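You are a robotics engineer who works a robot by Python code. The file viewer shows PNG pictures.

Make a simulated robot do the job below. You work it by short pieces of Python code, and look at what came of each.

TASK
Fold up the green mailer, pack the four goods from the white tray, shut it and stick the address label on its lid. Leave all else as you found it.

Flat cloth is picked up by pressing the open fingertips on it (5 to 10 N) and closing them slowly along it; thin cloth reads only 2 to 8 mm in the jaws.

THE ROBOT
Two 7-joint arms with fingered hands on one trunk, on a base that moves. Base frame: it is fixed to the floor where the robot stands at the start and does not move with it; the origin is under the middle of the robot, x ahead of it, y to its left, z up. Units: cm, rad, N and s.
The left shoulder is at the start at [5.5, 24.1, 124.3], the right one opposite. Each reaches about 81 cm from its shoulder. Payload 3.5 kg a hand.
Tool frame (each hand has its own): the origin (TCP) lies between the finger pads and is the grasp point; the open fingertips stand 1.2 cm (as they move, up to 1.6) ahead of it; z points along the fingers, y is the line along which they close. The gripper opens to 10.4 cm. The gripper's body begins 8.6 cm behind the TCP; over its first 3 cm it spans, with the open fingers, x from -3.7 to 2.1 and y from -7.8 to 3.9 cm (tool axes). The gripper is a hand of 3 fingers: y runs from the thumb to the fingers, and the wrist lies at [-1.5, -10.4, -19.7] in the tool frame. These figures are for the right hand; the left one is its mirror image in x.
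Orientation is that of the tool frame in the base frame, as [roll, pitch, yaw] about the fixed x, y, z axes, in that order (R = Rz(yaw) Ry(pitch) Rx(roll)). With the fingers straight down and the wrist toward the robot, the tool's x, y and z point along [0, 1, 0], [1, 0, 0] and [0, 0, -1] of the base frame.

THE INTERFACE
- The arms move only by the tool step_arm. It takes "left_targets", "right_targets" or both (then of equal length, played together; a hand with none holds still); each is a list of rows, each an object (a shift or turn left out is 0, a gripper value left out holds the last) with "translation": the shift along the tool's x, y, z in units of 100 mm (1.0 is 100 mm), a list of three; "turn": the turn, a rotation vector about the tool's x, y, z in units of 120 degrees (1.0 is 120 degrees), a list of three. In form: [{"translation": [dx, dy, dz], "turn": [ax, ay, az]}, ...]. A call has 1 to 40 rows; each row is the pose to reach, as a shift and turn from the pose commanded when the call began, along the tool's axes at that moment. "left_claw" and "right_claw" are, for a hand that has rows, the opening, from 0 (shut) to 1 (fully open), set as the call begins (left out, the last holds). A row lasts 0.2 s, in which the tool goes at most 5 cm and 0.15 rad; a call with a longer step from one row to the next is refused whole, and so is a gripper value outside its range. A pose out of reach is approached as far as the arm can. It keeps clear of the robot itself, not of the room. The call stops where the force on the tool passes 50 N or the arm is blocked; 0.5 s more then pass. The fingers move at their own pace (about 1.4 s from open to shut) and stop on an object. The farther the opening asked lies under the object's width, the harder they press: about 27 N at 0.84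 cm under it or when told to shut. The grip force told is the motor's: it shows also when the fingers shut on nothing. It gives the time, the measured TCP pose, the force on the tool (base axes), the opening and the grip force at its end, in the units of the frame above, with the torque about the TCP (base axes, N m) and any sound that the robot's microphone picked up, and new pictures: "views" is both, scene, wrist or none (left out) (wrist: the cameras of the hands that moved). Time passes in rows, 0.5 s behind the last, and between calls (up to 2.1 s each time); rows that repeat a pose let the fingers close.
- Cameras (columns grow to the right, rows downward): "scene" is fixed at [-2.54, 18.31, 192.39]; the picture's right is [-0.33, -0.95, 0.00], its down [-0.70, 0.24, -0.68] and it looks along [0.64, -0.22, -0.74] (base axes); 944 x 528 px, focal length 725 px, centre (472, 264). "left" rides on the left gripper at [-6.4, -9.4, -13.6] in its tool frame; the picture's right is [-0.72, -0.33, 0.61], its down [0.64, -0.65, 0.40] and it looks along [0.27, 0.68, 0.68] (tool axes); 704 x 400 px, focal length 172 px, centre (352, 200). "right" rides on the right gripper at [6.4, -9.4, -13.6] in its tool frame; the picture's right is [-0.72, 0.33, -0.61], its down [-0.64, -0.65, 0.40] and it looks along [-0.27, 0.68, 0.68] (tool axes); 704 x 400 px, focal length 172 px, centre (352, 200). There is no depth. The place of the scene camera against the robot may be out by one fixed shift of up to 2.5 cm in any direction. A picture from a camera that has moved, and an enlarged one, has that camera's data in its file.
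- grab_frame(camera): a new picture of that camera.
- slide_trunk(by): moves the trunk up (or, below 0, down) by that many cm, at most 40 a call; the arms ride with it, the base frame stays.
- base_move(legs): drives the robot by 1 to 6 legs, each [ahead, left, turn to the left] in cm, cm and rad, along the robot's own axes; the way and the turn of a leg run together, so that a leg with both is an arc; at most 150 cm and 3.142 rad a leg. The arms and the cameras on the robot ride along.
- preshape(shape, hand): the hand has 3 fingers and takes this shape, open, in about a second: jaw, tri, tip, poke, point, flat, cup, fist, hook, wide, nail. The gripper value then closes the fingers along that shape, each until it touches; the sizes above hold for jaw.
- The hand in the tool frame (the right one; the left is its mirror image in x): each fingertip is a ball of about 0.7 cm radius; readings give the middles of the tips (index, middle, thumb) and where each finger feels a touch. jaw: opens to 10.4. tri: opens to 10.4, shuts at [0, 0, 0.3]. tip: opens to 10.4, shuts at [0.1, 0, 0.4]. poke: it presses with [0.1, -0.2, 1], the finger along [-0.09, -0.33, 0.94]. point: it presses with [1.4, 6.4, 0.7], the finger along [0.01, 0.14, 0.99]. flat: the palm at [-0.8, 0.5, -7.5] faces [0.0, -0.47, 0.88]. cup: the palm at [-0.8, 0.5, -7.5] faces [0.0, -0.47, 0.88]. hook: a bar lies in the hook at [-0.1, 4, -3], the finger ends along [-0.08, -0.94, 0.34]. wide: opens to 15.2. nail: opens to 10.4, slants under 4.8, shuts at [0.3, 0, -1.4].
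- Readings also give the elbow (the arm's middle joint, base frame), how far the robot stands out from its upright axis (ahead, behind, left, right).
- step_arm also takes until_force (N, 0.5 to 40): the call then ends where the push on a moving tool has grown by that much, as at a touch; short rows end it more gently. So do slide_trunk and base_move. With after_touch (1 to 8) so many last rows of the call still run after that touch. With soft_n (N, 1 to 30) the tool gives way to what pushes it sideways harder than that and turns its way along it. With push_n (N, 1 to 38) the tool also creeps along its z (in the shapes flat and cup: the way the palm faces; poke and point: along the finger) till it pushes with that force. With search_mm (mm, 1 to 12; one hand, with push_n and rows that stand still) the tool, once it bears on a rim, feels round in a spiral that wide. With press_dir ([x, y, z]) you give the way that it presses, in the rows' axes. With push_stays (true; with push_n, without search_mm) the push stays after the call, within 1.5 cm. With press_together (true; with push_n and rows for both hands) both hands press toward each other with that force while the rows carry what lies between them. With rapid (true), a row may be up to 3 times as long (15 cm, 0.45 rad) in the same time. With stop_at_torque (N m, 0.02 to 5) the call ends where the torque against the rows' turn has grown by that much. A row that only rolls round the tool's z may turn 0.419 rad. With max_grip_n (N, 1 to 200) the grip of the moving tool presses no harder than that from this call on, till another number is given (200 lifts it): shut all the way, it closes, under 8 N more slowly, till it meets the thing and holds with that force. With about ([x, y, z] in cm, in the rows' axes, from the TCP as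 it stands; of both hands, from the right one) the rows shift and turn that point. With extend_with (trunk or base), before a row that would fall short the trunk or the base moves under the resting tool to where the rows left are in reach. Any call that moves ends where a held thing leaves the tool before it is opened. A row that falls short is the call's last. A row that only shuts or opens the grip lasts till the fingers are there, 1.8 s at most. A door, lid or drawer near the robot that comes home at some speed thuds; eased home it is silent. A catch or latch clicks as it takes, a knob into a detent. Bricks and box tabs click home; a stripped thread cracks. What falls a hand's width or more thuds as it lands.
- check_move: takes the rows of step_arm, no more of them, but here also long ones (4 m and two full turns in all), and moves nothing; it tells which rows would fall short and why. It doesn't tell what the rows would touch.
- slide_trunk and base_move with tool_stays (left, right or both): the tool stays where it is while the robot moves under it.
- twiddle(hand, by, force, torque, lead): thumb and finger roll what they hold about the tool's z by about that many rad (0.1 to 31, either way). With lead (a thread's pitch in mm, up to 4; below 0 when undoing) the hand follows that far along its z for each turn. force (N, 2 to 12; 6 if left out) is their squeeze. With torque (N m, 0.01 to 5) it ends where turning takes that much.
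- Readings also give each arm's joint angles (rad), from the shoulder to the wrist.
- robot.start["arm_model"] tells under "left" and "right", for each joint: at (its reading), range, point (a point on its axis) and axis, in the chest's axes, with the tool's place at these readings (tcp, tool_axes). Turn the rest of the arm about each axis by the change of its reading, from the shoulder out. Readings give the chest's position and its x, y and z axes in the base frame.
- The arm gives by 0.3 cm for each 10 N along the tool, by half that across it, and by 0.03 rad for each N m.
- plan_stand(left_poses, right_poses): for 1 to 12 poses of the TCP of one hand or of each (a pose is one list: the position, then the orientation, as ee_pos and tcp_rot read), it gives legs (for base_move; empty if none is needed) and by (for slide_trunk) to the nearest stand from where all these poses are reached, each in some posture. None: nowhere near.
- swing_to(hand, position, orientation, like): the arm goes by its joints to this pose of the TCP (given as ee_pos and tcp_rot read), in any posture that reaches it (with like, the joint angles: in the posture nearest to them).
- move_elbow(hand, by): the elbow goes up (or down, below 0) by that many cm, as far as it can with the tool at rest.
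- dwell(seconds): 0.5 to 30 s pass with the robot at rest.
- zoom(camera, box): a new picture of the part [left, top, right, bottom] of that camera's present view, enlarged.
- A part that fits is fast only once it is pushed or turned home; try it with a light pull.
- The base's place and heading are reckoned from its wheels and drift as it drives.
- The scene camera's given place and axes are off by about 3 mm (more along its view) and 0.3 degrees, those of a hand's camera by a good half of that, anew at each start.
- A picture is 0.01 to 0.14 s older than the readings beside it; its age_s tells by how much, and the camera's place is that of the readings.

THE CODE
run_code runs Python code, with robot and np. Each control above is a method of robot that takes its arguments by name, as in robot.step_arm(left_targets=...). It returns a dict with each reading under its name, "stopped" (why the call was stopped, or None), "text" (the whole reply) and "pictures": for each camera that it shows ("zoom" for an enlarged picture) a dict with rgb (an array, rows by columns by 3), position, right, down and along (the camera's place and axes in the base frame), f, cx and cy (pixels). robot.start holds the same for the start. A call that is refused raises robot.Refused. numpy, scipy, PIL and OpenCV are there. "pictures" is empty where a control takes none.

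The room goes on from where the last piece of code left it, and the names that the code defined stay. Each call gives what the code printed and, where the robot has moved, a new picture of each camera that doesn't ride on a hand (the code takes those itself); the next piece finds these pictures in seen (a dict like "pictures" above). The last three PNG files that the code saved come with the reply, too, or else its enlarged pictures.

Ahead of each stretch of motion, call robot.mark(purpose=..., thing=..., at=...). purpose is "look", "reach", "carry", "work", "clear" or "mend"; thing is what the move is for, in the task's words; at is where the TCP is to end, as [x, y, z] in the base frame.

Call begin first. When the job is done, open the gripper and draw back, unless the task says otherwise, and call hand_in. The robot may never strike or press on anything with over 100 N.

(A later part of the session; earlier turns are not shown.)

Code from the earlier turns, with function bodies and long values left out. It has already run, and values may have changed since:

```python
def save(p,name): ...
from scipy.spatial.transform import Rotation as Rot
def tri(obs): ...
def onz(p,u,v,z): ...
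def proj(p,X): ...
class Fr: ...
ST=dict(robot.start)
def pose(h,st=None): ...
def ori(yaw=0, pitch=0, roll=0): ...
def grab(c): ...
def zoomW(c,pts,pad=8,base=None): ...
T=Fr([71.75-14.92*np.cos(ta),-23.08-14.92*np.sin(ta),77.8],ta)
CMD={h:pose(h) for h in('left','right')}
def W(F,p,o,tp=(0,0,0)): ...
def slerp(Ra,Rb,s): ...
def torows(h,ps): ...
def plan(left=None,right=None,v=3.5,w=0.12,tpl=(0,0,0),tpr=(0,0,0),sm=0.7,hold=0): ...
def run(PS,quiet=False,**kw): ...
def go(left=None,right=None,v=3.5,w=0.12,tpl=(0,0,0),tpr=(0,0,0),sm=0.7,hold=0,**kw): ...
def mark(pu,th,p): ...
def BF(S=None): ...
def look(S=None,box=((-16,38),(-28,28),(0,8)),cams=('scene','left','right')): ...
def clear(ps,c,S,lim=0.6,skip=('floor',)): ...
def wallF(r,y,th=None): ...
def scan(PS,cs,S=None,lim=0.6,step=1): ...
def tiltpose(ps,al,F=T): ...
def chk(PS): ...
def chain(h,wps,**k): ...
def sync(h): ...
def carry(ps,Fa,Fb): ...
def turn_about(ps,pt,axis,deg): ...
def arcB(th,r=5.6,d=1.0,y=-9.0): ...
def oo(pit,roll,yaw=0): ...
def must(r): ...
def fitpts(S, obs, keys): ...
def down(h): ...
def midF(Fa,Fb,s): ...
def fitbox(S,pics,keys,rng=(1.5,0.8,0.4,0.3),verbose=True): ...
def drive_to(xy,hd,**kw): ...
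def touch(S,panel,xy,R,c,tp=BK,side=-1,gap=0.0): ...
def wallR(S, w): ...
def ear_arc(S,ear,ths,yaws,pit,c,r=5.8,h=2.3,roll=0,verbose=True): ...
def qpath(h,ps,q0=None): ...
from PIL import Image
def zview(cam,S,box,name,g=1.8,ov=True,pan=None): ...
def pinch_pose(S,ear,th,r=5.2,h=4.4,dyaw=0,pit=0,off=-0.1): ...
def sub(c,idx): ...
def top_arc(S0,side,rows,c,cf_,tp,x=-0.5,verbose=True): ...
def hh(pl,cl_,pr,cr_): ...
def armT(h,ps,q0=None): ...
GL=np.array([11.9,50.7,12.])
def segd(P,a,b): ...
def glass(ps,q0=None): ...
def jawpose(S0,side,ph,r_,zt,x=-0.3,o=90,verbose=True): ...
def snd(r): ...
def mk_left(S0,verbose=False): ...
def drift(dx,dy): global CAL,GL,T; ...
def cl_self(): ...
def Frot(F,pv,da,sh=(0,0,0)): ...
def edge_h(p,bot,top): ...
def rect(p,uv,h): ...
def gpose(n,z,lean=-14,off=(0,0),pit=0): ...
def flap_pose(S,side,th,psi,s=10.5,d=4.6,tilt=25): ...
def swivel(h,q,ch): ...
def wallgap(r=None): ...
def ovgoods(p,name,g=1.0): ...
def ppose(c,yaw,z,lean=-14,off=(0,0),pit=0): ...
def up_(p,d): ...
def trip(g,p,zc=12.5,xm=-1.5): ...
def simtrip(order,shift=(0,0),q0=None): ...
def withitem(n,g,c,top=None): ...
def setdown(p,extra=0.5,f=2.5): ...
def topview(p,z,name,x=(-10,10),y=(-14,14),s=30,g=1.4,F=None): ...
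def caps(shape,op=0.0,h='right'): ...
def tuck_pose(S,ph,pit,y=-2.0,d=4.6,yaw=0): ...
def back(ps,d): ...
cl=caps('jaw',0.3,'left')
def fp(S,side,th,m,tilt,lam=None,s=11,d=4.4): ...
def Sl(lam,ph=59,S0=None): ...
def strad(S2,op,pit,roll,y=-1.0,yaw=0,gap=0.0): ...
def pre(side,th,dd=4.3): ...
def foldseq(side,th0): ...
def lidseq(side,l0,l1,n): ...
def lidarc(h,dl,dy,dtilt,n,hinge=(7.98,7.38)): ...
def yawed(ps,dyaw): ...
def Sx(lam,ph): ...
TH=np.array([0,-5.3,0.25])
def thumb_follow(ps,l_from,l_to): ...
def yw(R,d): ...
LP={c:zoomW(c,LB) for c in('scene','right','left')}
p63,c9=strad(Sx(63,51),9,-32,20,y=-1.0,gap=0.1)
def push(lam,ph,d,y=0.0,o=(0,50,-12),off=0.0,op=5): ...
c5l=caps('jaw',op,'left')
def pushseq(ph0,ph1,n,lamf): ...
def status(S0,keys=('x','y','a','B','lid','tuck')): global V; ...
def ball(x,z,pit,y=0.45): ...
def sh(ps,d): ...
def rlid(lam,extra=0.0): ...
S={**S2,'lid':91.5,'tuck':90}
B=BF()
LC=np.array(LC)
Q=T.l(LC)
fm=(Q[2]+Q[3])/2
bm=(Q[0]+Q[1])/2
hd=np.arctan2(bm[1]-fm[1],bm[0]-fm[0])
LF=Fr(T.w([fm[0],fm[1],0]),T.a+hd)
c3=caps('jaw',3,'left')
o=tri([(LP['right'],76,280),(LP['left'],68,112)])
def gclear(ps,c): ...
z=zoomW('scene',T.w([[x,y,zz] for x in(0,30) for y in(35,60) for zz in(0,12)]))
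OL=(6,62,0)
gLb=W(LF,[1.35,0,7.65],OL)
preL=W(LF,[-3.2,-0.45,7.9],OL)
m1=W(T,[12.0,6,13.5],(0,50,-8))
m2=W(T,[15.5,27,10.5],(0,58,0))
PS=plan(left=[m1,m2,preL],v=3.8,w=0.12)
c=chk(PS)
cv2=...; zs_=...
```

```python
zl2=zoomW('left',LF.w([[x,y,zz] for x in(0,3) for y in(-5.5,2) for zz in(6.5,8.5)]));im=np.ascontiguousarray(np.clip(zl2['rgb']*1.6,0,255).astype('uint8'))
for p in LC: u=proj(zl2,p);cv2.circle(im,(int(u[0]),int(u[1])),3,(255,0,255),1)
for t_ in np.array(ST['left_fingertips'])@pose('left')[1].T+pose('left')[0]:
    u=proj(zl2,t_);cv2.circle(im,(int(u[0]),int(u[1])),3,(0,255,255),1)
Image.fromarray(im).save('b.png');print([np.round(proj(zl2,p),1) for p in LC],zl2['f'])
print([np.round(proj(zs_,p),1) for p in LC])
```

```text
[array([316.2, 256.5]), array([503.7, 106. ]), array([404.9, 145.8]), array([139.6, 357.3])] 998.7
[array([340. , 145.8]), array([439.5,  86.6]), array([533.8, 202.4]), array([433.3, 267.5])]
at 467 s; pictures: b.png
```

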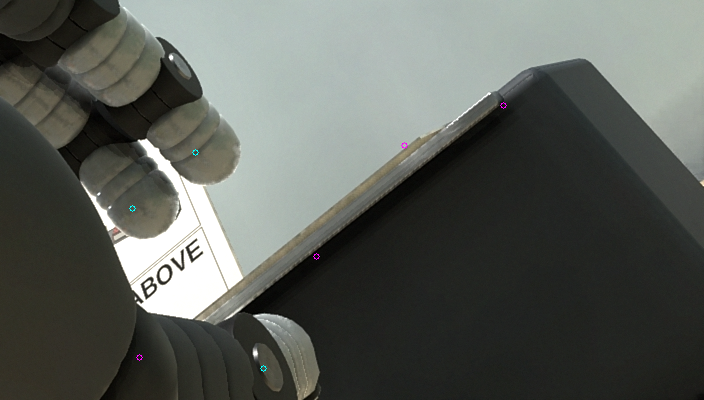

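```python
mark('reach','address label',gLb[0])
r=must(go(left=[gLb],v=1.3,until_force=4,quiet=True))
r=must(run({'left':[gLb]*2},left_claw=0,max_grip_n=8))
def labviews(c,g=1.2):
    a=zoomW('scene',np.array([c+d for d in([9,9,3],[-9,-9,-3],[9,-9,0],[-9,9,0])]));b=zoomW('left',np.array([c+d for d in([7,7,3],[-7,-7,-3],[7,-7,0],[-7,7,0])]))
    Image.fromarray(a['rgb']).save('a.png');Image.fromarray(np.clip(b['rgb']*g*1.2,0,255).astype('uint8')).save('b.png');return a,b
va,vb=labviews(LC.mean(0))
```

```text
t 471.9 stopped: None
left tcp [25.75 37.01  7.84] err [ 0.02 -0.22  0.19] rot 0.008 F [1.24 0.31 3.9 ] open 0.09 grip 8.1 q [0.963, 1.211, -1.468, 1.707, -1.201, -0.97, 2.508]
   tips [[26.31, 36.48, 8.01], [26.34, 38.15, 8.12], [25.5, 36.9, 6.95]]
right tcp [22.59 -8.3   5.97] err [0.39 0.39 0.67] rot 0.015 F [ 4.86 -1.88 13.5 ] open 9.13 grip 4.8 q [1.34, 0.391, -1.105, 1.337, 1.185, -1.333, 0.834]
   tips [[27.08, -6.84, 3.78], [27.04, -8.42, 3.32], [17.4, -8.81, 7.92]]
  > left_mean force: [0.25, 0.16, 1.07]
  > left_touch: [[-0.54, -0.01, 0.59], [1.35, 0.04, 0.84], [-0.06, -0.66, -0.53]]
  > right_mean force: [5.3, 0.08, 13.66]
  > right_touch: [[0.76, 4.59, 0.62], [-1.04, 4.53, 0.69], [-0.02, -5.29, 0.76]]
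  > left joints allow a turn about the tool's z of: [1.745, -5.411]
at 472 s; pictures: scene, a.png, b.png
```

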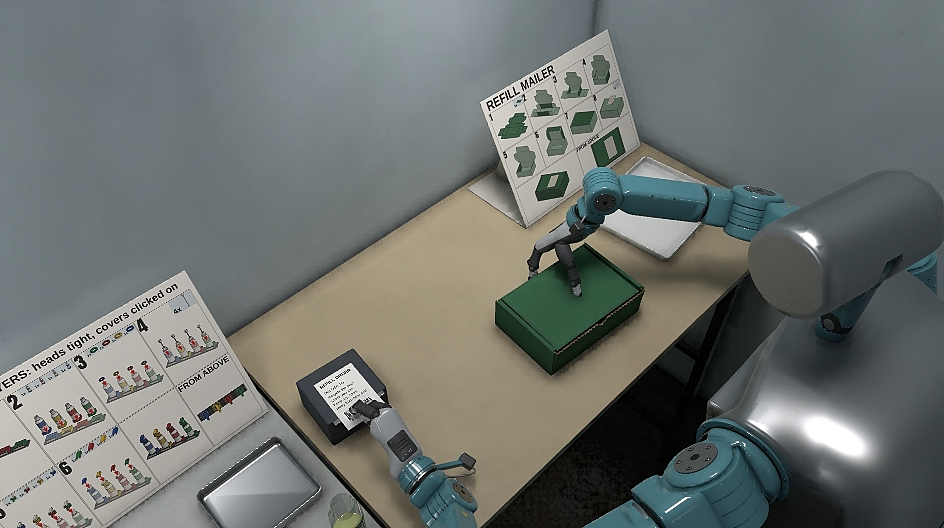

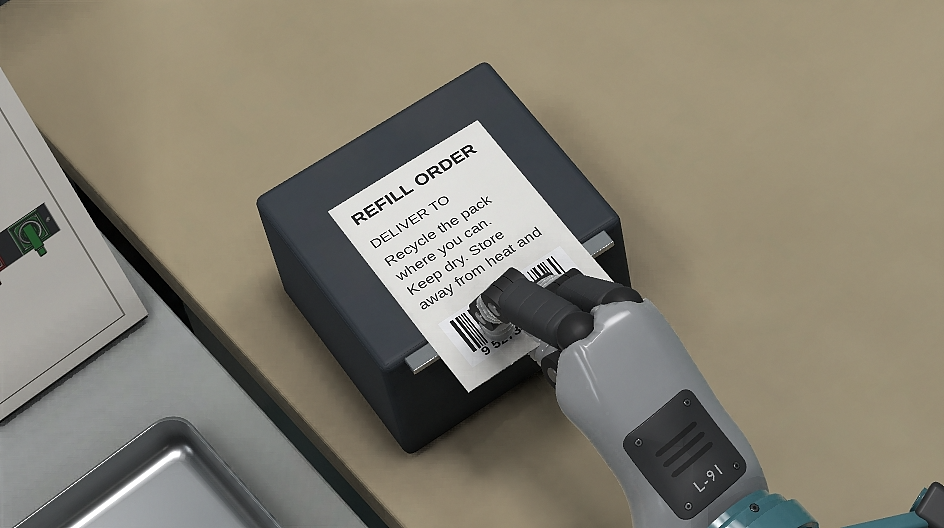

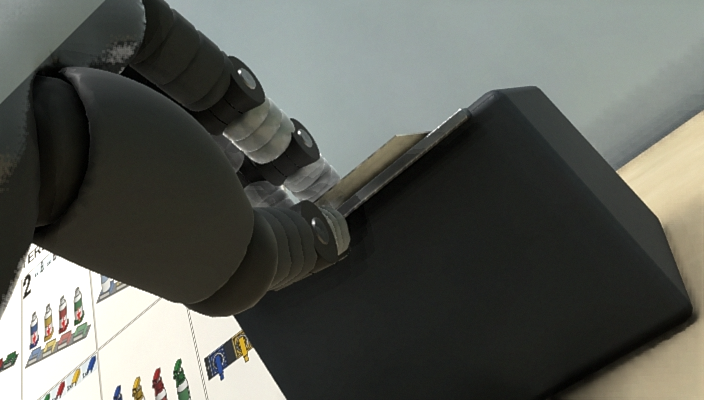

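```python
mark('carry','address label',B.w([-4,0,10]))
k1=W(LF,[1.2,0,9.2],(6,64,0));k2=W(LF,[0.0,-0.3,11.8],(6,67,0));k3=W(LF,[-2.0,-2.0,14.0],(6,70,0))
PS=plan(left=[k1,k2,k3],v=1.0,w=0.05);c=chk(PS);print(c,min(gclear(p,cl)[0] for p in PS['left']),min(gclear(p,cl)[1] for p in PS['left']))
if 'every row' in c:
    r=run(PS,until_force=6);print(snd(r))
    va,vb=labviews(pose('left')[0]+LF.R@[4,0,-2])
```

```text
every row is in reach 5.0 3.7
t 475.7 stopped: None
left tcp [22.12 35.58 14.11] err [-0.07  0.01  0.11] rot 0.008 F [ 0.22  0.23 -0.7 ] open 0.07 grip 8.1 q [0.923, 1.325, -1.429, 1.941, -1.232, -1.121, 2.429]
   tips [[22.54, 35.14, 14.32], [22.57, 36.69, 14.25], [21.98, 35.52, 13.3]]
right tcp [22.59 -8.29  5.96] err [0.38 0.4  0.66] rot 0.015 F [ 4.38 -2.21 13.5 ] open 9.12 grip 4.4 q [1.34, 0.391, -1.105, 1.337, 1.183, -1.333, 0.834]
   tips [[27.07, -6.82, 3.77], [27.04, -8.41, 3.31], [17.4, -8.8, 7.91]]
  > left_touch: [[-0.55, -0.19, 0.3], [1.11, -0.18, 0.31], [0.08, -0.32, 0.25]]
  > right_touch: [[0.56, 4.6, 0.76], [-1.0, 4.35, 0.67], [0.02, -5.35, 0.69]]
  > left joints allow a turn about the tool's z of: [1.396, -3.142]
[]
at 476 s; pictures: scene, a.png, b.png
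```

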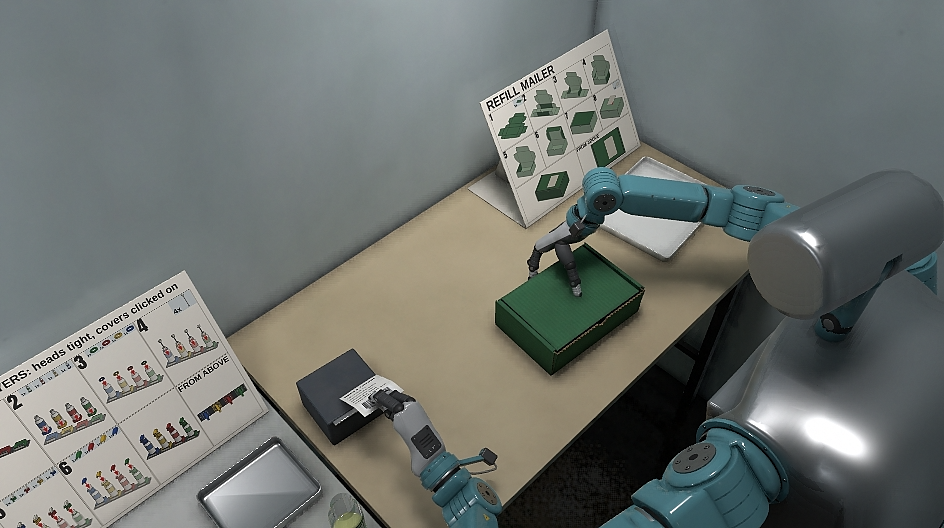

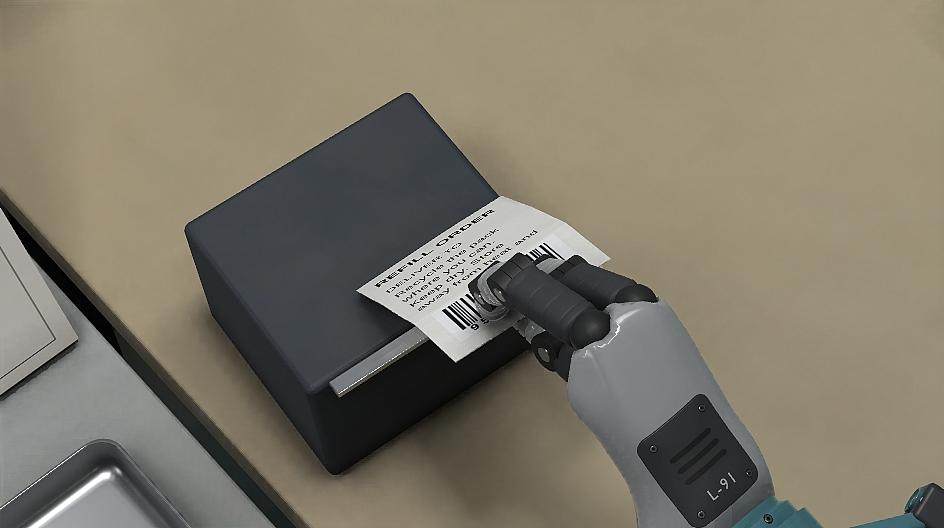

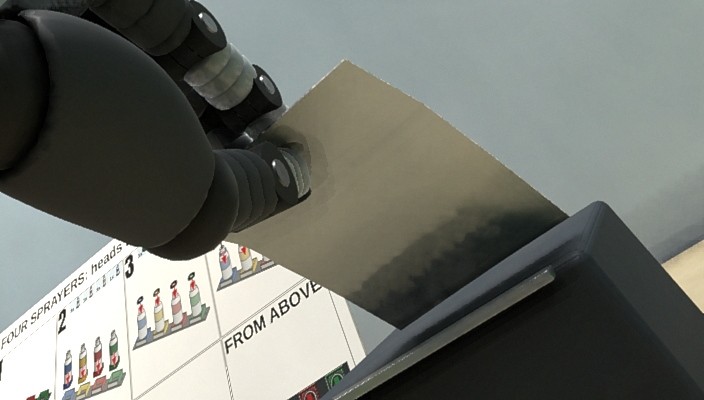

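```python
k4=W(LF,[-3.0,-4.5,17.0],(6,72,0));k5=W(B,[-3.5,17,18.0],(6,73,0))
PS=plan(left=[k4,k5],v=2.4,w=0.06);c=chk(PS);print(c,len(PS['left']))
if 'every row' in c:
    r=must(run(PS))
    va,vb=labviews(pose('left')[0]+B.R@[4,0,-2.5])
    vc=zoomW('right',np.array([pose('left')[0]+B.R@[4,0,-2.5]+d for d in([7,7,4],[-7,-7,-4],[7,-7,0],[-7,7,0])]));Image.fromarray(vc['rgb']).save('c.png')
```

```text
every row is in reach 14
t 479.0 stopped: None
left tcp [15.9   9.53 18.09] err [-0.28  0.1   0.09] rot 0.003 F [ 0.83 -0.6   0.  ] open 0.0 grip 7.9 q [0.916, 0.661, -1.487, 2.232, -1.157, -1.545, 1.534]
   tips [[16.27, 8.95, 18.18], [16.45, 10.62, 18.37], [15.8, 9.47, 17.27]]
right tcp [22.58 -8.28  5.96] err [0.37 0.41 0.66] rot 0.014 F [ 4.34 -2.52 13.2 ] open 9.12 grip 3.8 q [1.34, 0.391, -1.105, 1.337, 1.183, -1.333, 0.834]
   tips [[27.07, -6.82, 3.78], [27.03, -8.4, 3.32], [17.38, -8.8, 7.9]]
  > left_touch: [[-0.59, -0.33, 0.33], [1.07, -0.19, 0.28], [-0.04, -0.29, 0.19]]
  > right_touch: [[0.6, 4.54, 0.71], [-1.0, 4.37, 0.7], [0.0, -5.33, 0.71]]
  > left joints allow a turn about the tool's z of: [5.236, -2.094]
at 479 s; pictures: scene, a.png, b.png, c.png
```

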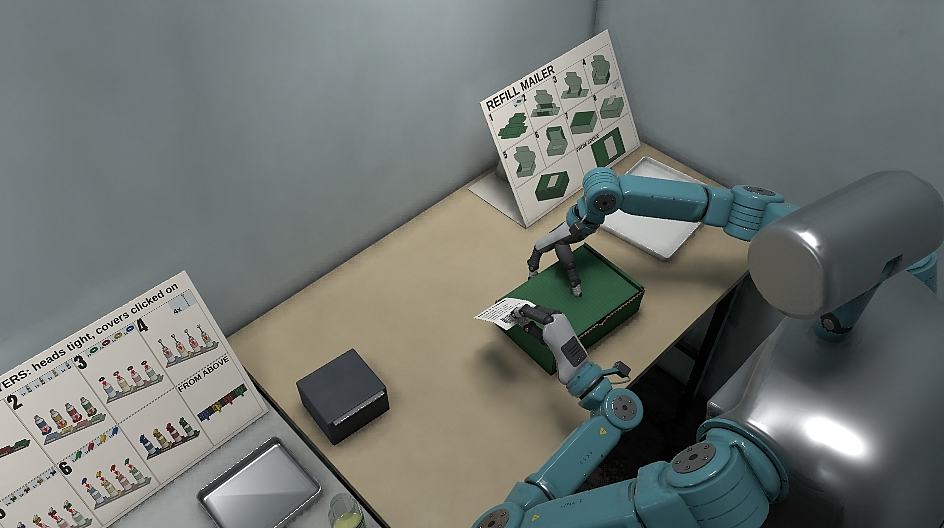

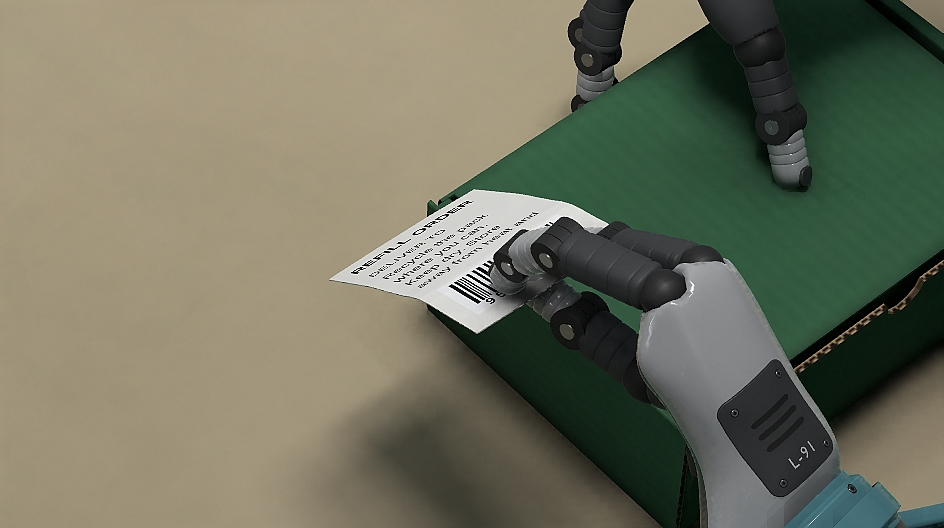

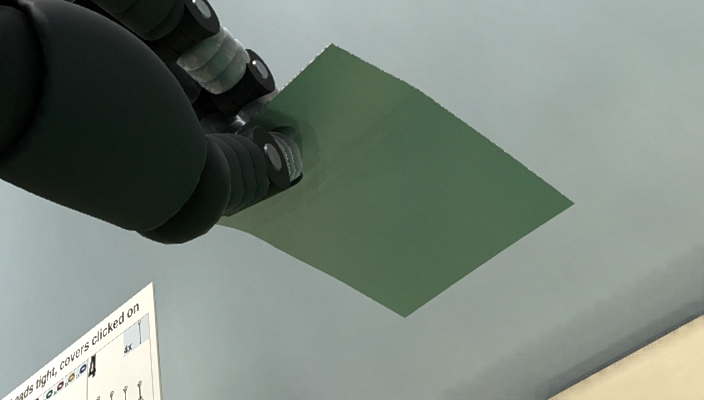

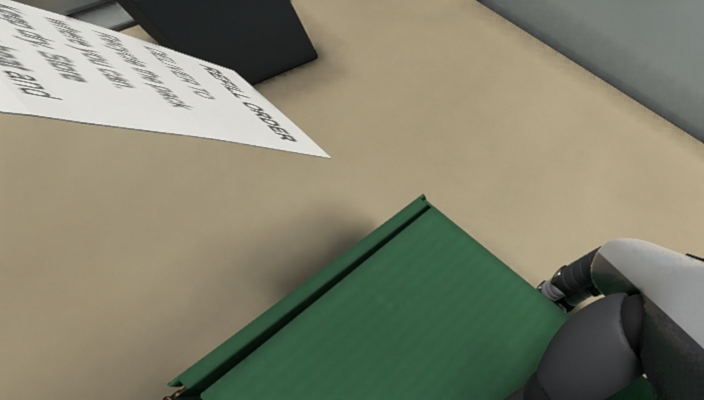

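```python
pts={'farL':[(va,330,280),(vb,406,318),(vc,235,70)],'farR':[(va,474,190),(vb,575,204),(vc,331,158)],'hingeL':[(va,420,299),(vb,255,236)],'hingeR':[(va,566,203),(vb,416,88)]}
LB_={}
p,R=pose('left')
for k,v in pts.items():
    o=tri(v);LB_[k]=o[0];print(k,B.l(o[0]).round(2),np.round(o[1],2),'tool',((o[0]-p)@R).round(2))
    if len(v)==3: o=tri([v[0],v[2]]);print('   scene+right',B.l(o[0]).round(2),np.round(o[1],2));o=tri(v[:2]);print('   scene+left',B.l(o[0]).round(2),np.round(o[1],2))
print(np.linalg.norm(LB_['farL']-LB_['farR']),np.linalg.norm(LB_['farL']-LB_['hingeL']),np.linalg.norm(LB_['farR']-LB_['hingeR']),B.l(p))
V=look(S,box=((-10,10),(-14,14),(0,8)));S2=fitbox(S,[V['scene'],V['right']],['x','y','a'])
```

```text
farL [ 4.93 20.3  11.9 ] [0.2  0.2  0.19] tool [ 2.31 -3.3  10.41]
   scene+right [ 4.87 20.46 11.94] [0.14 0.14]
   scene+left [ 4.92 20.22 11.77] [0.17 0.17]
farR [ 4.55 12.81 12.08] [0.09 0.15 0.12] tool [-5.09 -3.48  9.26]
   scene+right [ 4.52 12.93 12.11] [0.05 0.05]
   scene+left [ 4.59 12.75 11.99] [0.1 0.1]
hingeL [-0.81 20.47 16.32] [0.12 0.12] tool [ 3.07 -0.72  3.68]
hingeR [-1.12 13.15 16.74] [0.09 0.09] tool [-4.18 -0.65  2.53]
7.492853742935296 7.24885259419244 7.348586289456514 [-3.78 17.07 18.09]
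{'x': 77.84, 'y': -29.2, 'a': 19.79} n [265, 155] med 0.045
at 479 s; pictures: 1447_zoom.png, 1450_zoom.png
```

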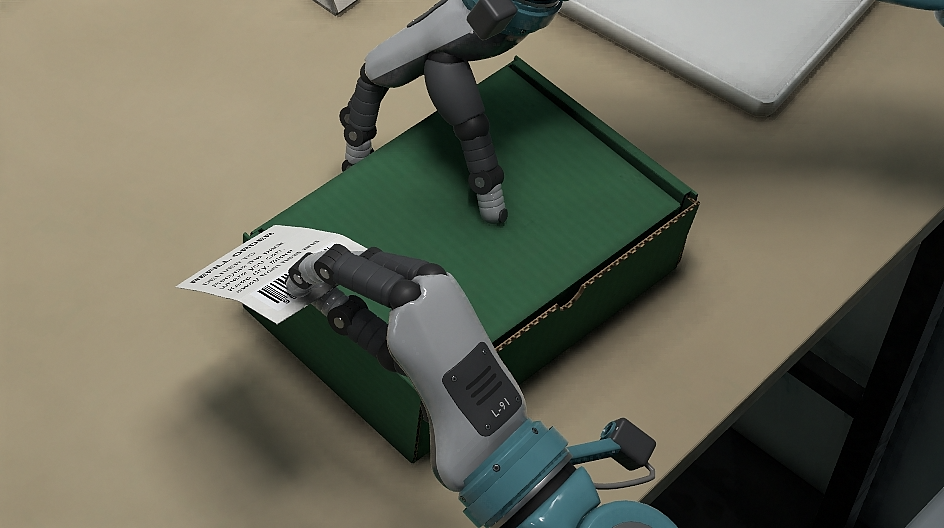

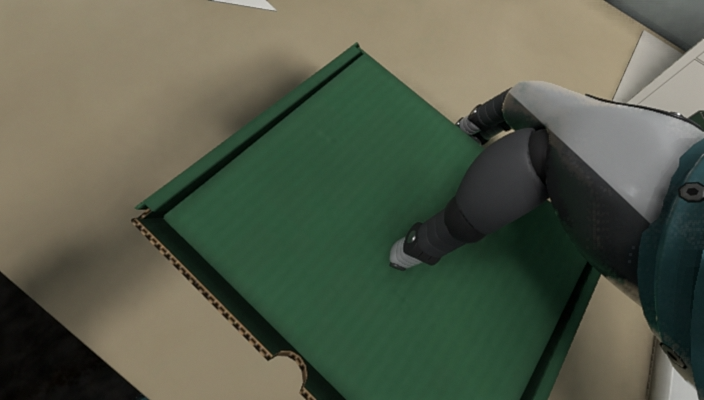

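```python
S={**S2};BS=dict(S);B=BF()
p,R=pose('left');pc,Rc=CMD['left']
loc={k:(v-p)@R for k,v in LB_.items()}
HM=(loc['hingeL']+loc['hingeR'])/2;FM=(loc['farL']+loc['farR'])/2
e=(loc['hingeL']-loc['hingeR']+loc['farL']-loc['farR']);e/=np.linalg.norm(e)
eB=B.R.T@R@e;print('edge dir',eB)
ax=np.cross(eB,[0,1,0]);Rfix=B.R@Rot.from_rotvec(ax).as_matrix()@B.R.T@R
def Rlab(dp): return B.R@Rot.from_euler('y',dp,degrees=True).as_matrix()@B.R.T@Rfix
XF=5.95;ZL_=7.4
def lab(gam,dp,dz=0.0):
    Rn=Rlab(dp);h=B.w([XF-7.3*np.cos(np.radians(gam)),0,ZL_+7.3*np.sin(np.radians(gam))+dz]);return (h-Rn@HM,Rn)
for g_,dp in[(38.5,0),(25,4),(12,9),(0.5,14)]:
    q=lab(g_,dp);print(g_,B.l(q[0]).round(2),clear(q,cl,S,0.8))
hov=lab(38.5,0,1.6);print(B.l(hov[0]+hov[1]@FM))
def rth(x,y,z,pit=-14,roll=15):
    Rn=B.R@ori(0,pit,roll);return (B.w([x,y,z])-Rn@TH,Rn)
sync('right');r0=CMD['right'];ra=(r0[0]+B.R@[0.15,0,0.7],r0[1]);rb=(r0[0]+B.R@[1.6,0,2.8],r0[1]);rw=rth(6.3,0,13.2)
pr_=rth(2.6,0,8.1);print(clear(pr_,c9,S,1),hh(lab(0.5,14),cl,pr_,c9),hh(hov,cl,rw,c9))
PR=plan(right=[ra,rb,rw],v=1.3,w=0.06)['right']
PL=plan(left=[(B.w([-3.2,8,17.6]),slerp(Rc,hov[1],0.6)),hov],v=1.8,w=0.06)['left']
n=max(len(PR),len(PL)+4);PR=PR+[PR[-1]]*(n-len(PR));PL=[CMD['left']]*(n-len(PL))+PL
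PS={'left':PL,'right':PR};print(n,[hh(a,cl,b,c9) for a,b in zip(PL,PR)])
def labpts(ps):
    a,b=HM,FM;return np.array([ps[0]+ps[1]@(a+(b-a)*u+e*v) for u in np.linspace(-0.5,1,7) for v in np.linspace(-3.8,3.8,7)])
print([round(float((np.linalg.norm(labpts(a)[:,None]-(c9[0]@b[1].T+b[0])[None],axis=2)-c9[1]).min()),1) for a,b in zip(PL,PR)])
print(chk({'left':PL+[lab(25,4),lab(12,9),lab(0.5,14)],'right':PR+[rw,rw,pr_]}))
```

```text
edge dir [ 0.05  1.   -0.04]
38.5 [-2.59  0.07 13.51] {}
25 [-3.37  0.07 12.24] {}
12 [-3.73  0.07 10.91] {}
0.5 [-3.71  0.07  9.67] {'lid': (0.6, 11)}
[5.95 0.2  9.  ]
{'lid': (-0.1, 12)} 4.3 7.0
15 [14.5, 14.8, 15.2, 15.4, 15.0, 13.6, 12.4, 11.6, 11.0, 10.5, 9.4, 8.3, 7.6, 7.1, 7.0]
[12.6, 12.8, 12.8, 12.9, 12.5, 10.4, 8.4, 6.5, 4.8, 3.3, 2.3, 2.0, 2.3, 2.7, 2.7]
every row is in reach
at 479 s; pictures: scene
```

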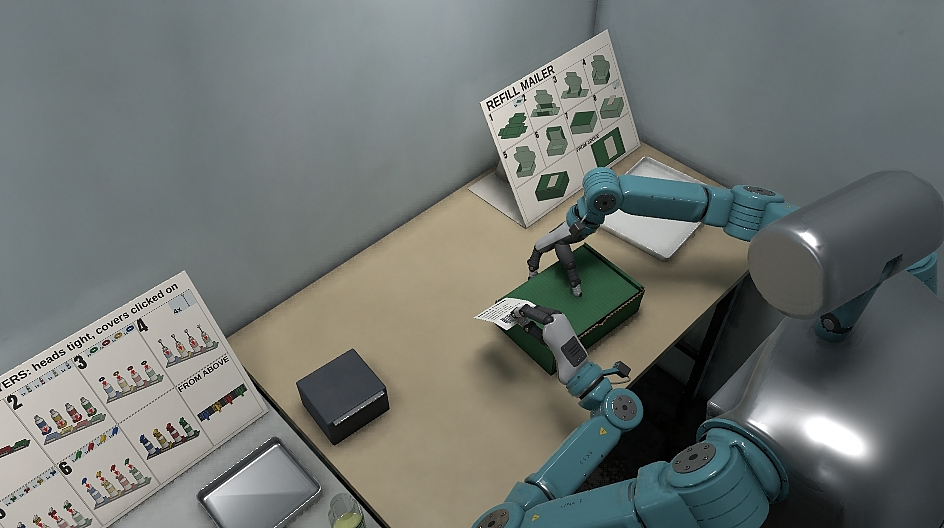

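```python
mark('clear','lid of the mailer',rw[0])
rw=rth(6.8,0,13.4)
r=must(go(right=[ra,rb,rw],v=1.3,w=0.06));print(snd(r))
V=look(S,box=((-10,10),(-14,14),(0,9)));S2=fitbox(S,[V['scene'],V['right']],['x','y','a','lid','B'])
zview('scene',S2,((-10,10),(-13,13),(0,10)),'a.png',1.6,False);zview('left',S2,((-9,9),(-12,12),(2,9)),'b.png',2.2,False);zview('right',S2,((-9,9),(-12,12),(2,9)),'c.png',1.6,False)
```

```text
t 480.2 stopped: stopped in row 5 (right hand): the held thing left the tool; the commanded pose is now the measured one
left tcp [15.94  9.54 18.09] err [-0.24  0.11  0.09] rot 0.003 F [-0.48 -0.33  0.5 ] open 0.0 grip 7.7 q [0.916, 0.663, -1.487, 2.234, -1.157, -1.543, 1.536]
   tips [[16.31, 8.96, 18.18], [16.5, 10.64, 18.37], [15.84, 9.49, 17.27]]
right tcp [23.54 -8.51  7.18] err [0. 0. 0.] rot 0.000 F [ 0.64 -0.29 -0.5 ] open 9.16 grip 0.0 q [1.367, 0.379, -1.093, 1.311, 1.187, -1.356, 0.82]
   tips [[28.15, -7.13, 5.07], [28.13, -8.62, 4.53], [18.64, -9.09, 8.77]]
  > left_touch: [[-0.56, -0.27, 0.3], [1.08, -0.21, 0.29], [0.0, -0.29, 0.26]]
  > right joints allow a turn about the tool's z of: [1.222, -1.222]
  > stopped in row 5 (right hand): the held thing left the tool; the commanded pose is now the measured one
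Traceback (most recent call last):
  File "code218", line 3, in <module>
    r=must(go(right=[ra,rb,rw],v=1.3,w=0.06));print(snd(r))
  File "code49", line 2, in must
    if r['stopped']: raise Stop(r['stopped'])
                     ^^^^^^^^^^^^^^^^^^^^^^^^
Stop: stopped in row 5 (right hand): the held thing left the tool; the commanded pose is now the measured one
at 480 s; pictures: scene
```

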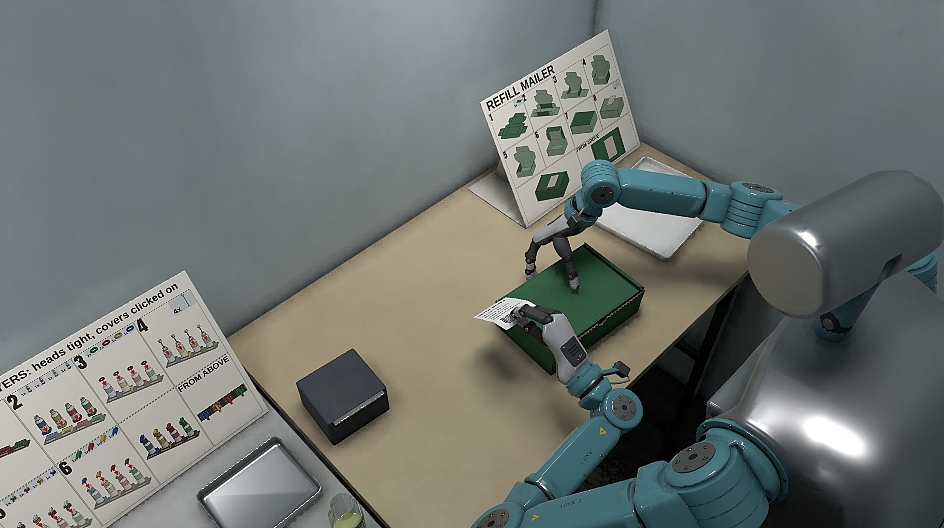

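```python
V=look(S,box=((-10,10),(-14,14),(0,9)));S2=fitbox(S,[V['scene'],V['right']],['x','y','a','lid','B'])
zview('scene',S2,((-10,10),(-13,13),(0,10)),'a.png',1.6,False);zview('left',S2,((-9,9),(-12,12),(2,9)),'b.png',2.2,False);zview('right',S2,((-9,9),(-12,12),(2,9)),'c.png',1.6,False)
```

```text
{'x': 77.83, 'y': -29.21, 'a': 20.0, 'lid': 91.5, 'B': 90.01} n [264, 161] med 0.041
at 480 s; pictures: a.png, b.png, c.png
```

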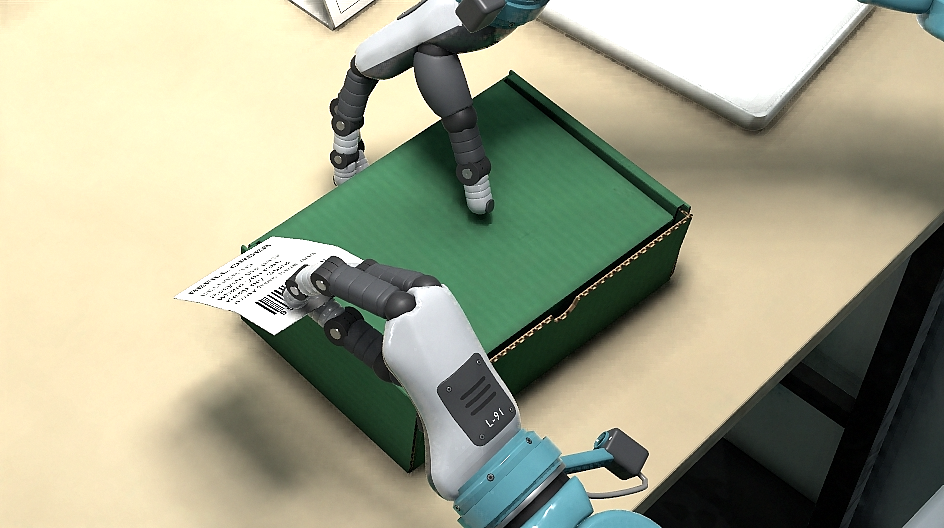

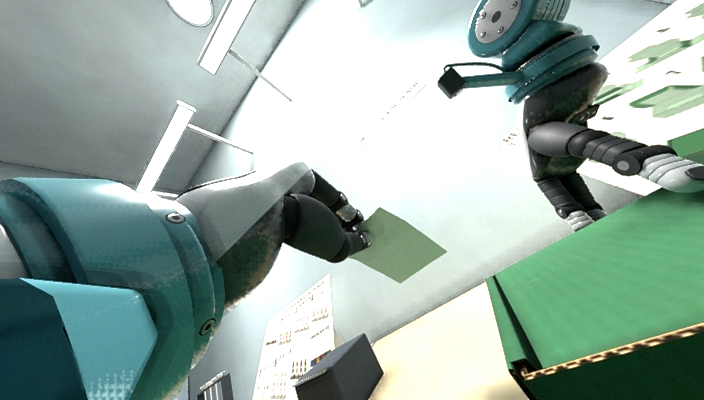

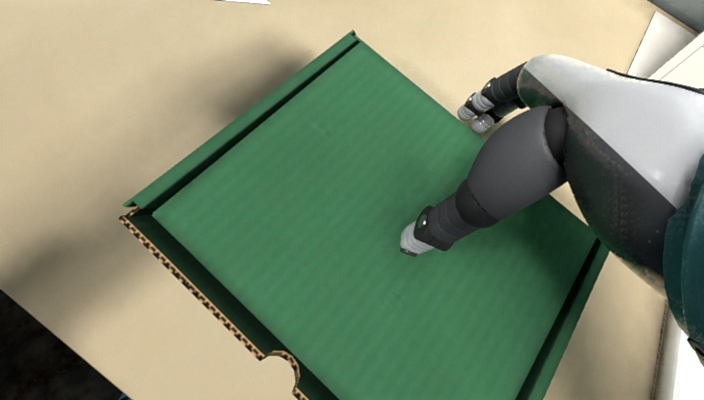

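```python
S={**S2};BS=dict(S);B=BF()
hov=lab(38.5,0,1.4);rw=rth(6.9,0,13.4)
PR=plan(right=[(CMD['right'][0]+B.R@[1.2,0,1.9],CMD['right'][1]),rw],v=1.4,w=0.06)['right']
PL=plan(left=[(B.w([-3.2,8,17.2]),slerp(Rc,hov[1],0.6)),hov],v=1.7,w=0.06)['left']
n=max(len(PR),len(PL));PR=PR+[PR[-1]]*(n-len(PR));PL=[CMD['left']]*(n-len(PL))+PL
PS={'left':PL,'right':PR};d=[round(float((np.linalg.norm(labpts(a)[:,None]-(c9[0]@b[1].T+b[0])[None],axis=2)-c9[1]).min()),1) for a,b in zip(PL,PR)];print(d);c=chk(PS);print(c)
def ltop(name='a.png',z=7.4):
    v=zoomW('scene',B.w([[x,y,zz] for x in(-10,10) for y in(-13,13) for zz in(6,10)]));topview(v,z,name,(-11,11),(-14,14),28,1.3,B);return v
if 'every row' in c and min(d)>1.8:
    mark('carry','address label',lab(0.5,14)[0])
    r=must(run(PS))
    bx=B.w([[x,y,zz] for x in(-7,8) for y in(-7,7) for zz in(7,14)])
    va,vb,vc=[zoomW(c_,bx) for c_ in('scene','left','right')]
    p,R=pose('left')
    for v,nm in((va,'a.png'),(vb,'b.png'),(vc,'c.png')):
        im=np.ascontiguousarray(np.clip(v['rgb']*1.2,0,255).astype('uint8'))
        for k in loc: u=proj(v,p+R@loc[k]);cv2.circle(im,(int(u[0]),int(u[1])),4,(255,0,255),1)
        Image.fromarray(im).save(nm)
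    print({k:B.l(p+R@loc[k]).round(2).tolist() for k in loc})
```

```text
[12.8, 11.4, 9.8, 7.8, 5.9, 4.2, 3.2, 2.8, 2.8, 3.1, 3.3, 3.4]
every row is in reach
t 483.0 stopped: None
left tcp [15.55 -7.45 15.07] err [-0.11  0.05  0.16] rot 0.006 F [-0.55  0.25  0.2 ] open 0.04 grip 8.1 q [0.89, 0.051, -1.546, 1.719, -1.248, -1.642, 1.41]
   tips [[16.0, -8.04, 15.21], [15.89, -6.33, 15.27], [15.46, -7.48, 14.25]]
right tcp [30.33 -8.47 12.38] err [ 0.01 -0.01 -0.02] rot 0.004 F [-0.22 -0.23  1.  ] open 9.16 grip 0.1 q [1.517, 0.271, -1.107, 1.136, 1.042, -1.344, 0.878]
   tips [[35.35, -7.87, 10.96], [35.21, -9.39, 10.53], [25.21, -8.31, 13.34]]
  > left_touch: [[-0.59, -0.14, 0.25], [1.14, -0.17, 0.34], [-0.02, -0.27, 0.35]]
  > left joints allow a turn about the tool's z of: [4.014, -0.873]
  > right joints allow a turn about the tool's z of: [0.873, -1.047]
{'farL': [5.88, 3.94, 9.03], 'farR': [5.82, -3.55, 8.94], 'hingeL': [0.13, 3.71, 13.43], 'hingeR': [0.13, -3.63, 13.59]}
at 483 s; pictures: scene, a.png, b.png, c.png
```

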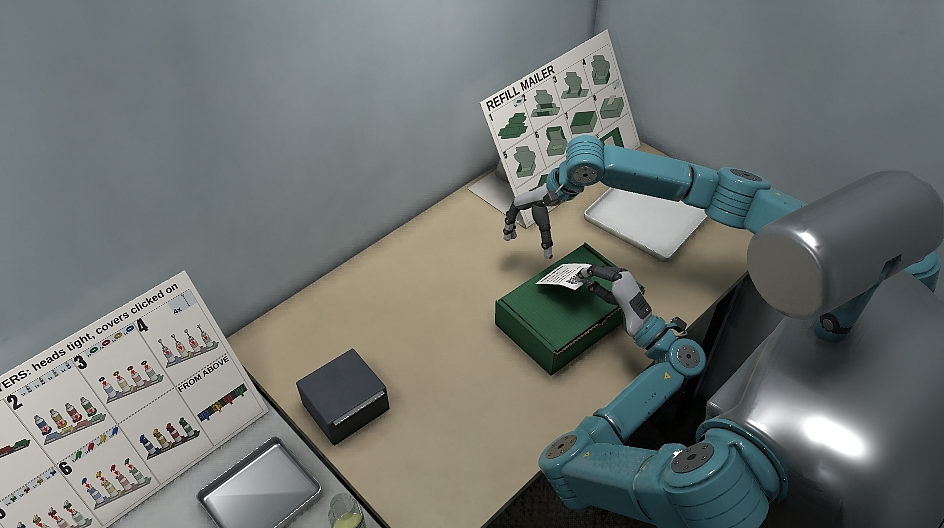

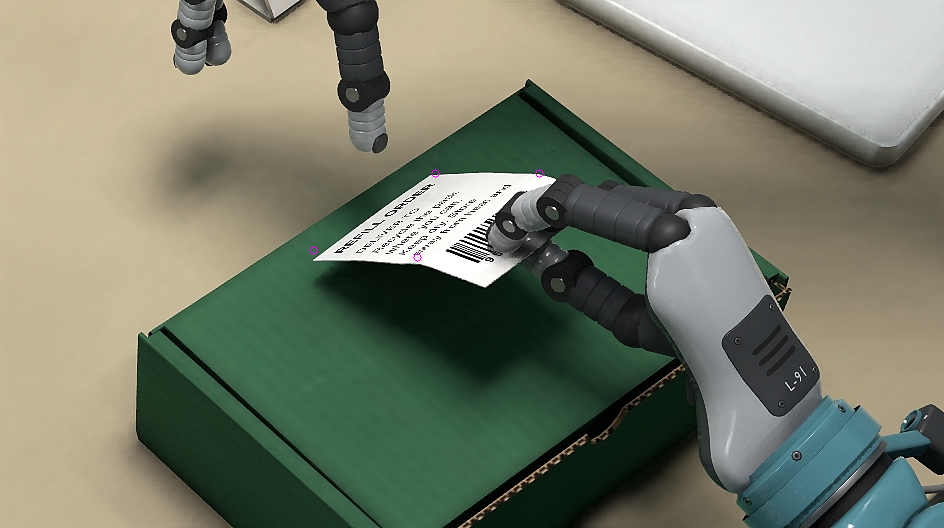

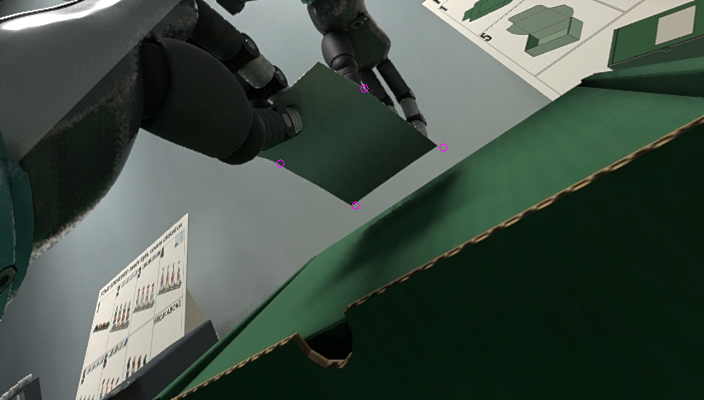

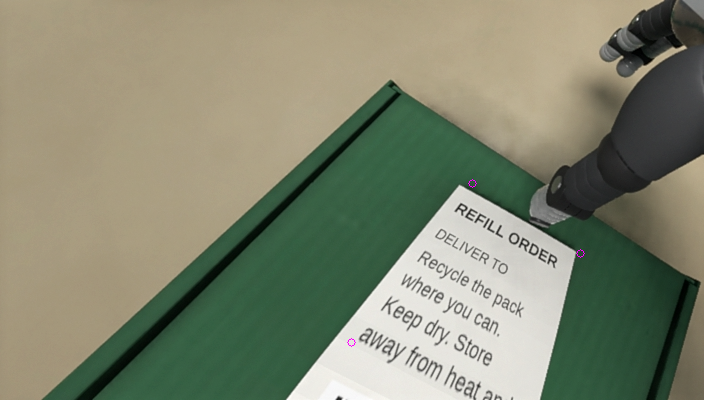

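```python
for k,v in {'farL':[(va,313,260),(vc,459,185),(vb,354,205)],'farR':[(va,433,174),(vc,576,252),(vb,437,145)],'lidL':[(va,162,329),(vc,399,93)],'lidR':[(va,518,93),(vc,686,280)]}.items():
    o=tri(v[:2]);print(k,B.l(o[0]).round(2),np.round(o[1],2),B.l(tri(v)[0]).round(2))
for k,u in {'hL':(420,264),'hR':(541,175)}.items(): print(k,B.l(onz(va,*u,78.07+13.4)).round(2))
```

```text
farL [5.44 4.43 9.12] [0.03 0.03] [5.57 4.24 9.04]
farR [ 5.74 -3.23  9.15] [0.05 0.05] [ 5.75 -3.28  9.18]
lidL [ 7.81 11.18  7.39] [0.06 0.06] [ 7.81 11.18  7.39]
lidR [  7.72 -11.02   7.75] [0.02 0.02] [  7.72 -11.02   7.75]
hL [-0.19  3.84 13.4 ]
hR [ 0.14 -3.8  13.4 ]
at 483 s; pictures: none, as the robot has not moved
```

```python
Rfix=yw(Rfix,-2.0)
def lab(gam,dp,dz=0.0):
    Rn=Rlab(dp);h=B.w([6.15-7.3*np.cos(np.radians(gam)),-0.05,7.3+7.3*np.sin(np.radians(gam))+dz]);return (h-Rn@HM,Rn)
PL=[lab(38.5,0,0.8),lab(38.5,0.5,0.15),lab(33,2.5),lab(27,4.5),lab(21,6.5),lab(15,8.5),lab(10,10.5),lab(5.5,12.3),lab(2,13.5),lab(0.3,14)]
print(clear(PL[-1],cl,S,1))
r0=CMD['right'];rp=rth(3.0,0,10.2);PR=[r0]*3+[(r0[0]+(rp[0]-r0[0])*u,rp[1]) for u in(0.05,0.18,0.35,0.55,0.75,0.92,1)]
print([round(float((np.linalg.norm((c9[0]@b[1].T+b[0])[None]-np.array([a[0]+a[1]@HM+(B.w([6,0,7.4])-a[0]-a[1]@HM)*u for u in np.linspace(0,1,9)])[:,None],axis=2)-c9[1]).min()),1) for a,b in zip(PL,PR)])
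PS={'left':PL,'right':PR};c=chk(PS);print(c)
if 'every row' in c:
    r=run(PS,until_force=5)
    v=ltop();bx=B.w([[x,y,zz] for x in(-7,8) for y in(-6,6) for zz in(7,11)]);vb,vc=[zoomW(c_,bx) for c_ in('left','right')]
    save(np.clip(vb['rgb']*1.7,0,255).astype('uint8'),'b.png');save(vc['rgb'],'c.png')
```

```text
{'F': (0.9, 10), 'lid': (0.4, 11), 'tuck': (0.9, 11)}
[4.2, 4.4, 4.7, 4.7, 4.3, 3.8, 3.1, 2.6, 2.1, 2.0]
every row is in reach
t 486.4 stopped: None
left tcp [14.72 -7.32  9.68] err [-0.02  0.07  0.14] rot 0.003 F [ 0.2  -0.53  0.6 ] open 0.04 grip 8.0 q [0.822, 0.082, -1.513, 1.78, -1.066, -1.609, 1.363]
   tips [[15.17, -7.92, 9.7], [15.14, -6.21, 9.81], [14.44, -7.32, 8.91]]
right tcp [26.32 -8.1   9.15] err [-0.12  0.05 -0.05] rot 0.004 F [-0.6  0.6  0.9] open 9.16 grip 0.0 q [1.412, 0.358, -1.127, 1.379, 0.977, -1.353, 1.019]
   tips [[31.34, -7.51, 7.73], [31.2, -9.03, 7.3], [21.2, -7.95, 10.11]]
  > left_touch: [[-0.61, -0.18, 0.31], [1.16, -0.2, 0.32], [-0.03, -0.31, 0.36]]
  > left joints allow a turn about the tool's z of: [4.189, -0.698]
  > right joints allow a turn about the tool's z of: [1.222, -1.396]
at 486 s; pictures: scene, a.png, b.png, c.png
```

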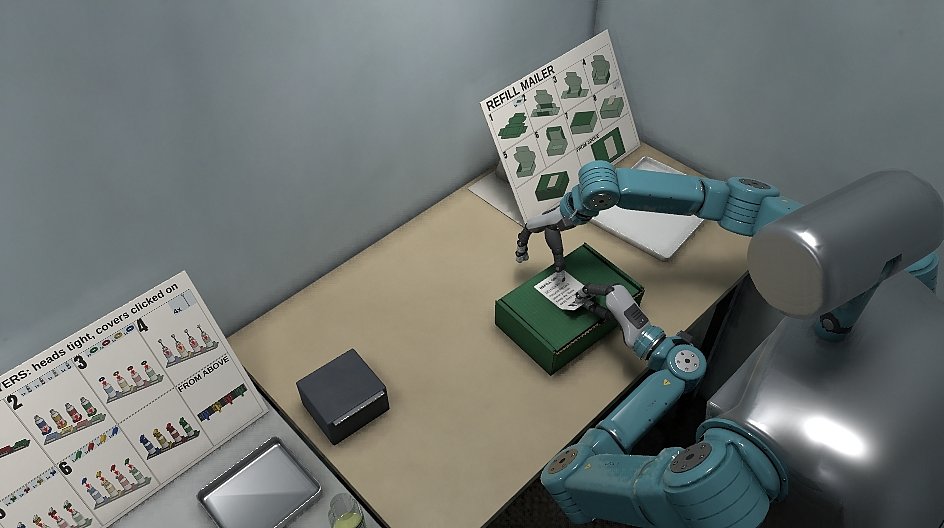

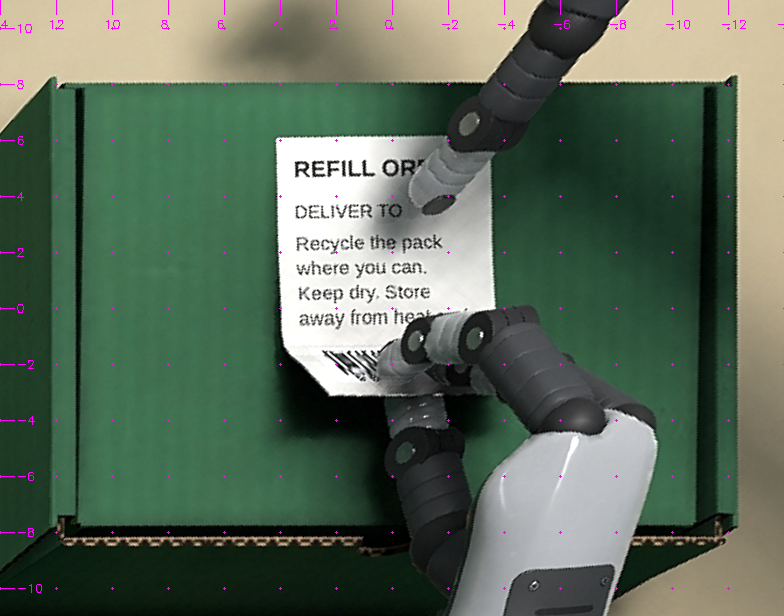

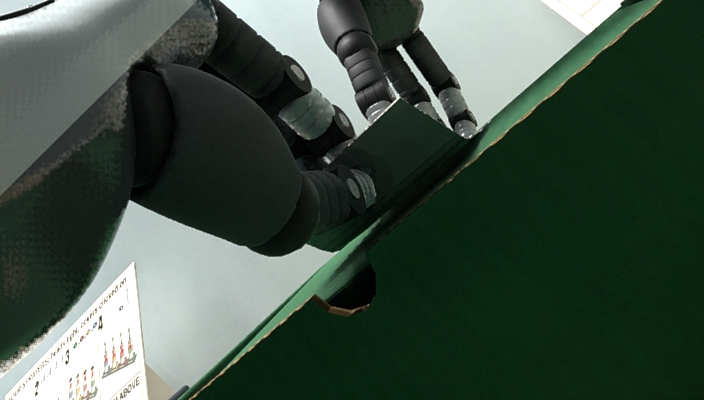

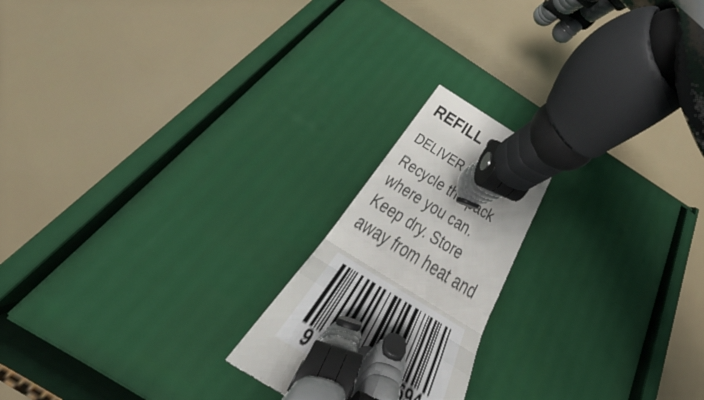

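```python
mark('work','address label',rth(2.5,0.1,7.9)[0])
r=run({'right':[rth(2.8,0.1,9.4),rth(2.55,0.1,8.7),rth(2.5,0.1,8.3),rth(2.5,0.1,8.0),rth(2.5,0.1,7.75),rth(2.5,0.1,7.55),rth(2.5,0.1,7.55),rth(2.5,0.1,7.55)]},until_force=16);print(snd(r))
bx=B.w([[x,y,zz] for x in(-7,8) for y in(-6,6) for zz in(7,11)]);v=ltop();save(zoomW('right',bx)['rgb'],'c.png')
```

```text
t 488.8 stopped: None
left tcp [14.76 -7.3   9.63] err [0.01 0.09 0.09] rot 0.006 F [ 1.63 -0.52 -2.3 ] open 0.0 grip 8.1 q [0.822, 0.082, -1.513, 1.777, -1.066, -1.606, 1.367]
   tips [[15.2, -7.86, 9.69], [15.28, -6.22, 9.84], [14.47, -7.3, 8.86]]
right tcp [26.04 -8.2   6.78] err [ 0.1  -0.19  0.23] rot 0.012 F [ 0.53 -1.01  8.6 ] open 8.83 grip 0.1 q [1.384, 0.365, -1.162, 1.372, 0.977, -1.304, 1.023]
   tips [[31.05, -7.58, 5.31], [30.91, -9.1, 4.87], [20.55, -7.89, 7.98]]
  > left_mean force: [1.0, 0.0, -1.64]
  > left_touch: [[-0.62, -0.22, 0.33], [1.26, -0.2, 0.17], [-0.04, -0.29, 0.34]]
  > right_mean force: [1.56, -0.46, 8.34]
  > right_touch: [-, -, [-0.43, -5.9, 0.82]]
  > right joints allow a turn about the tool's z of: [1.222, -1.396]
[]
at 489 s; pictures: scene, a.png, c.png
```

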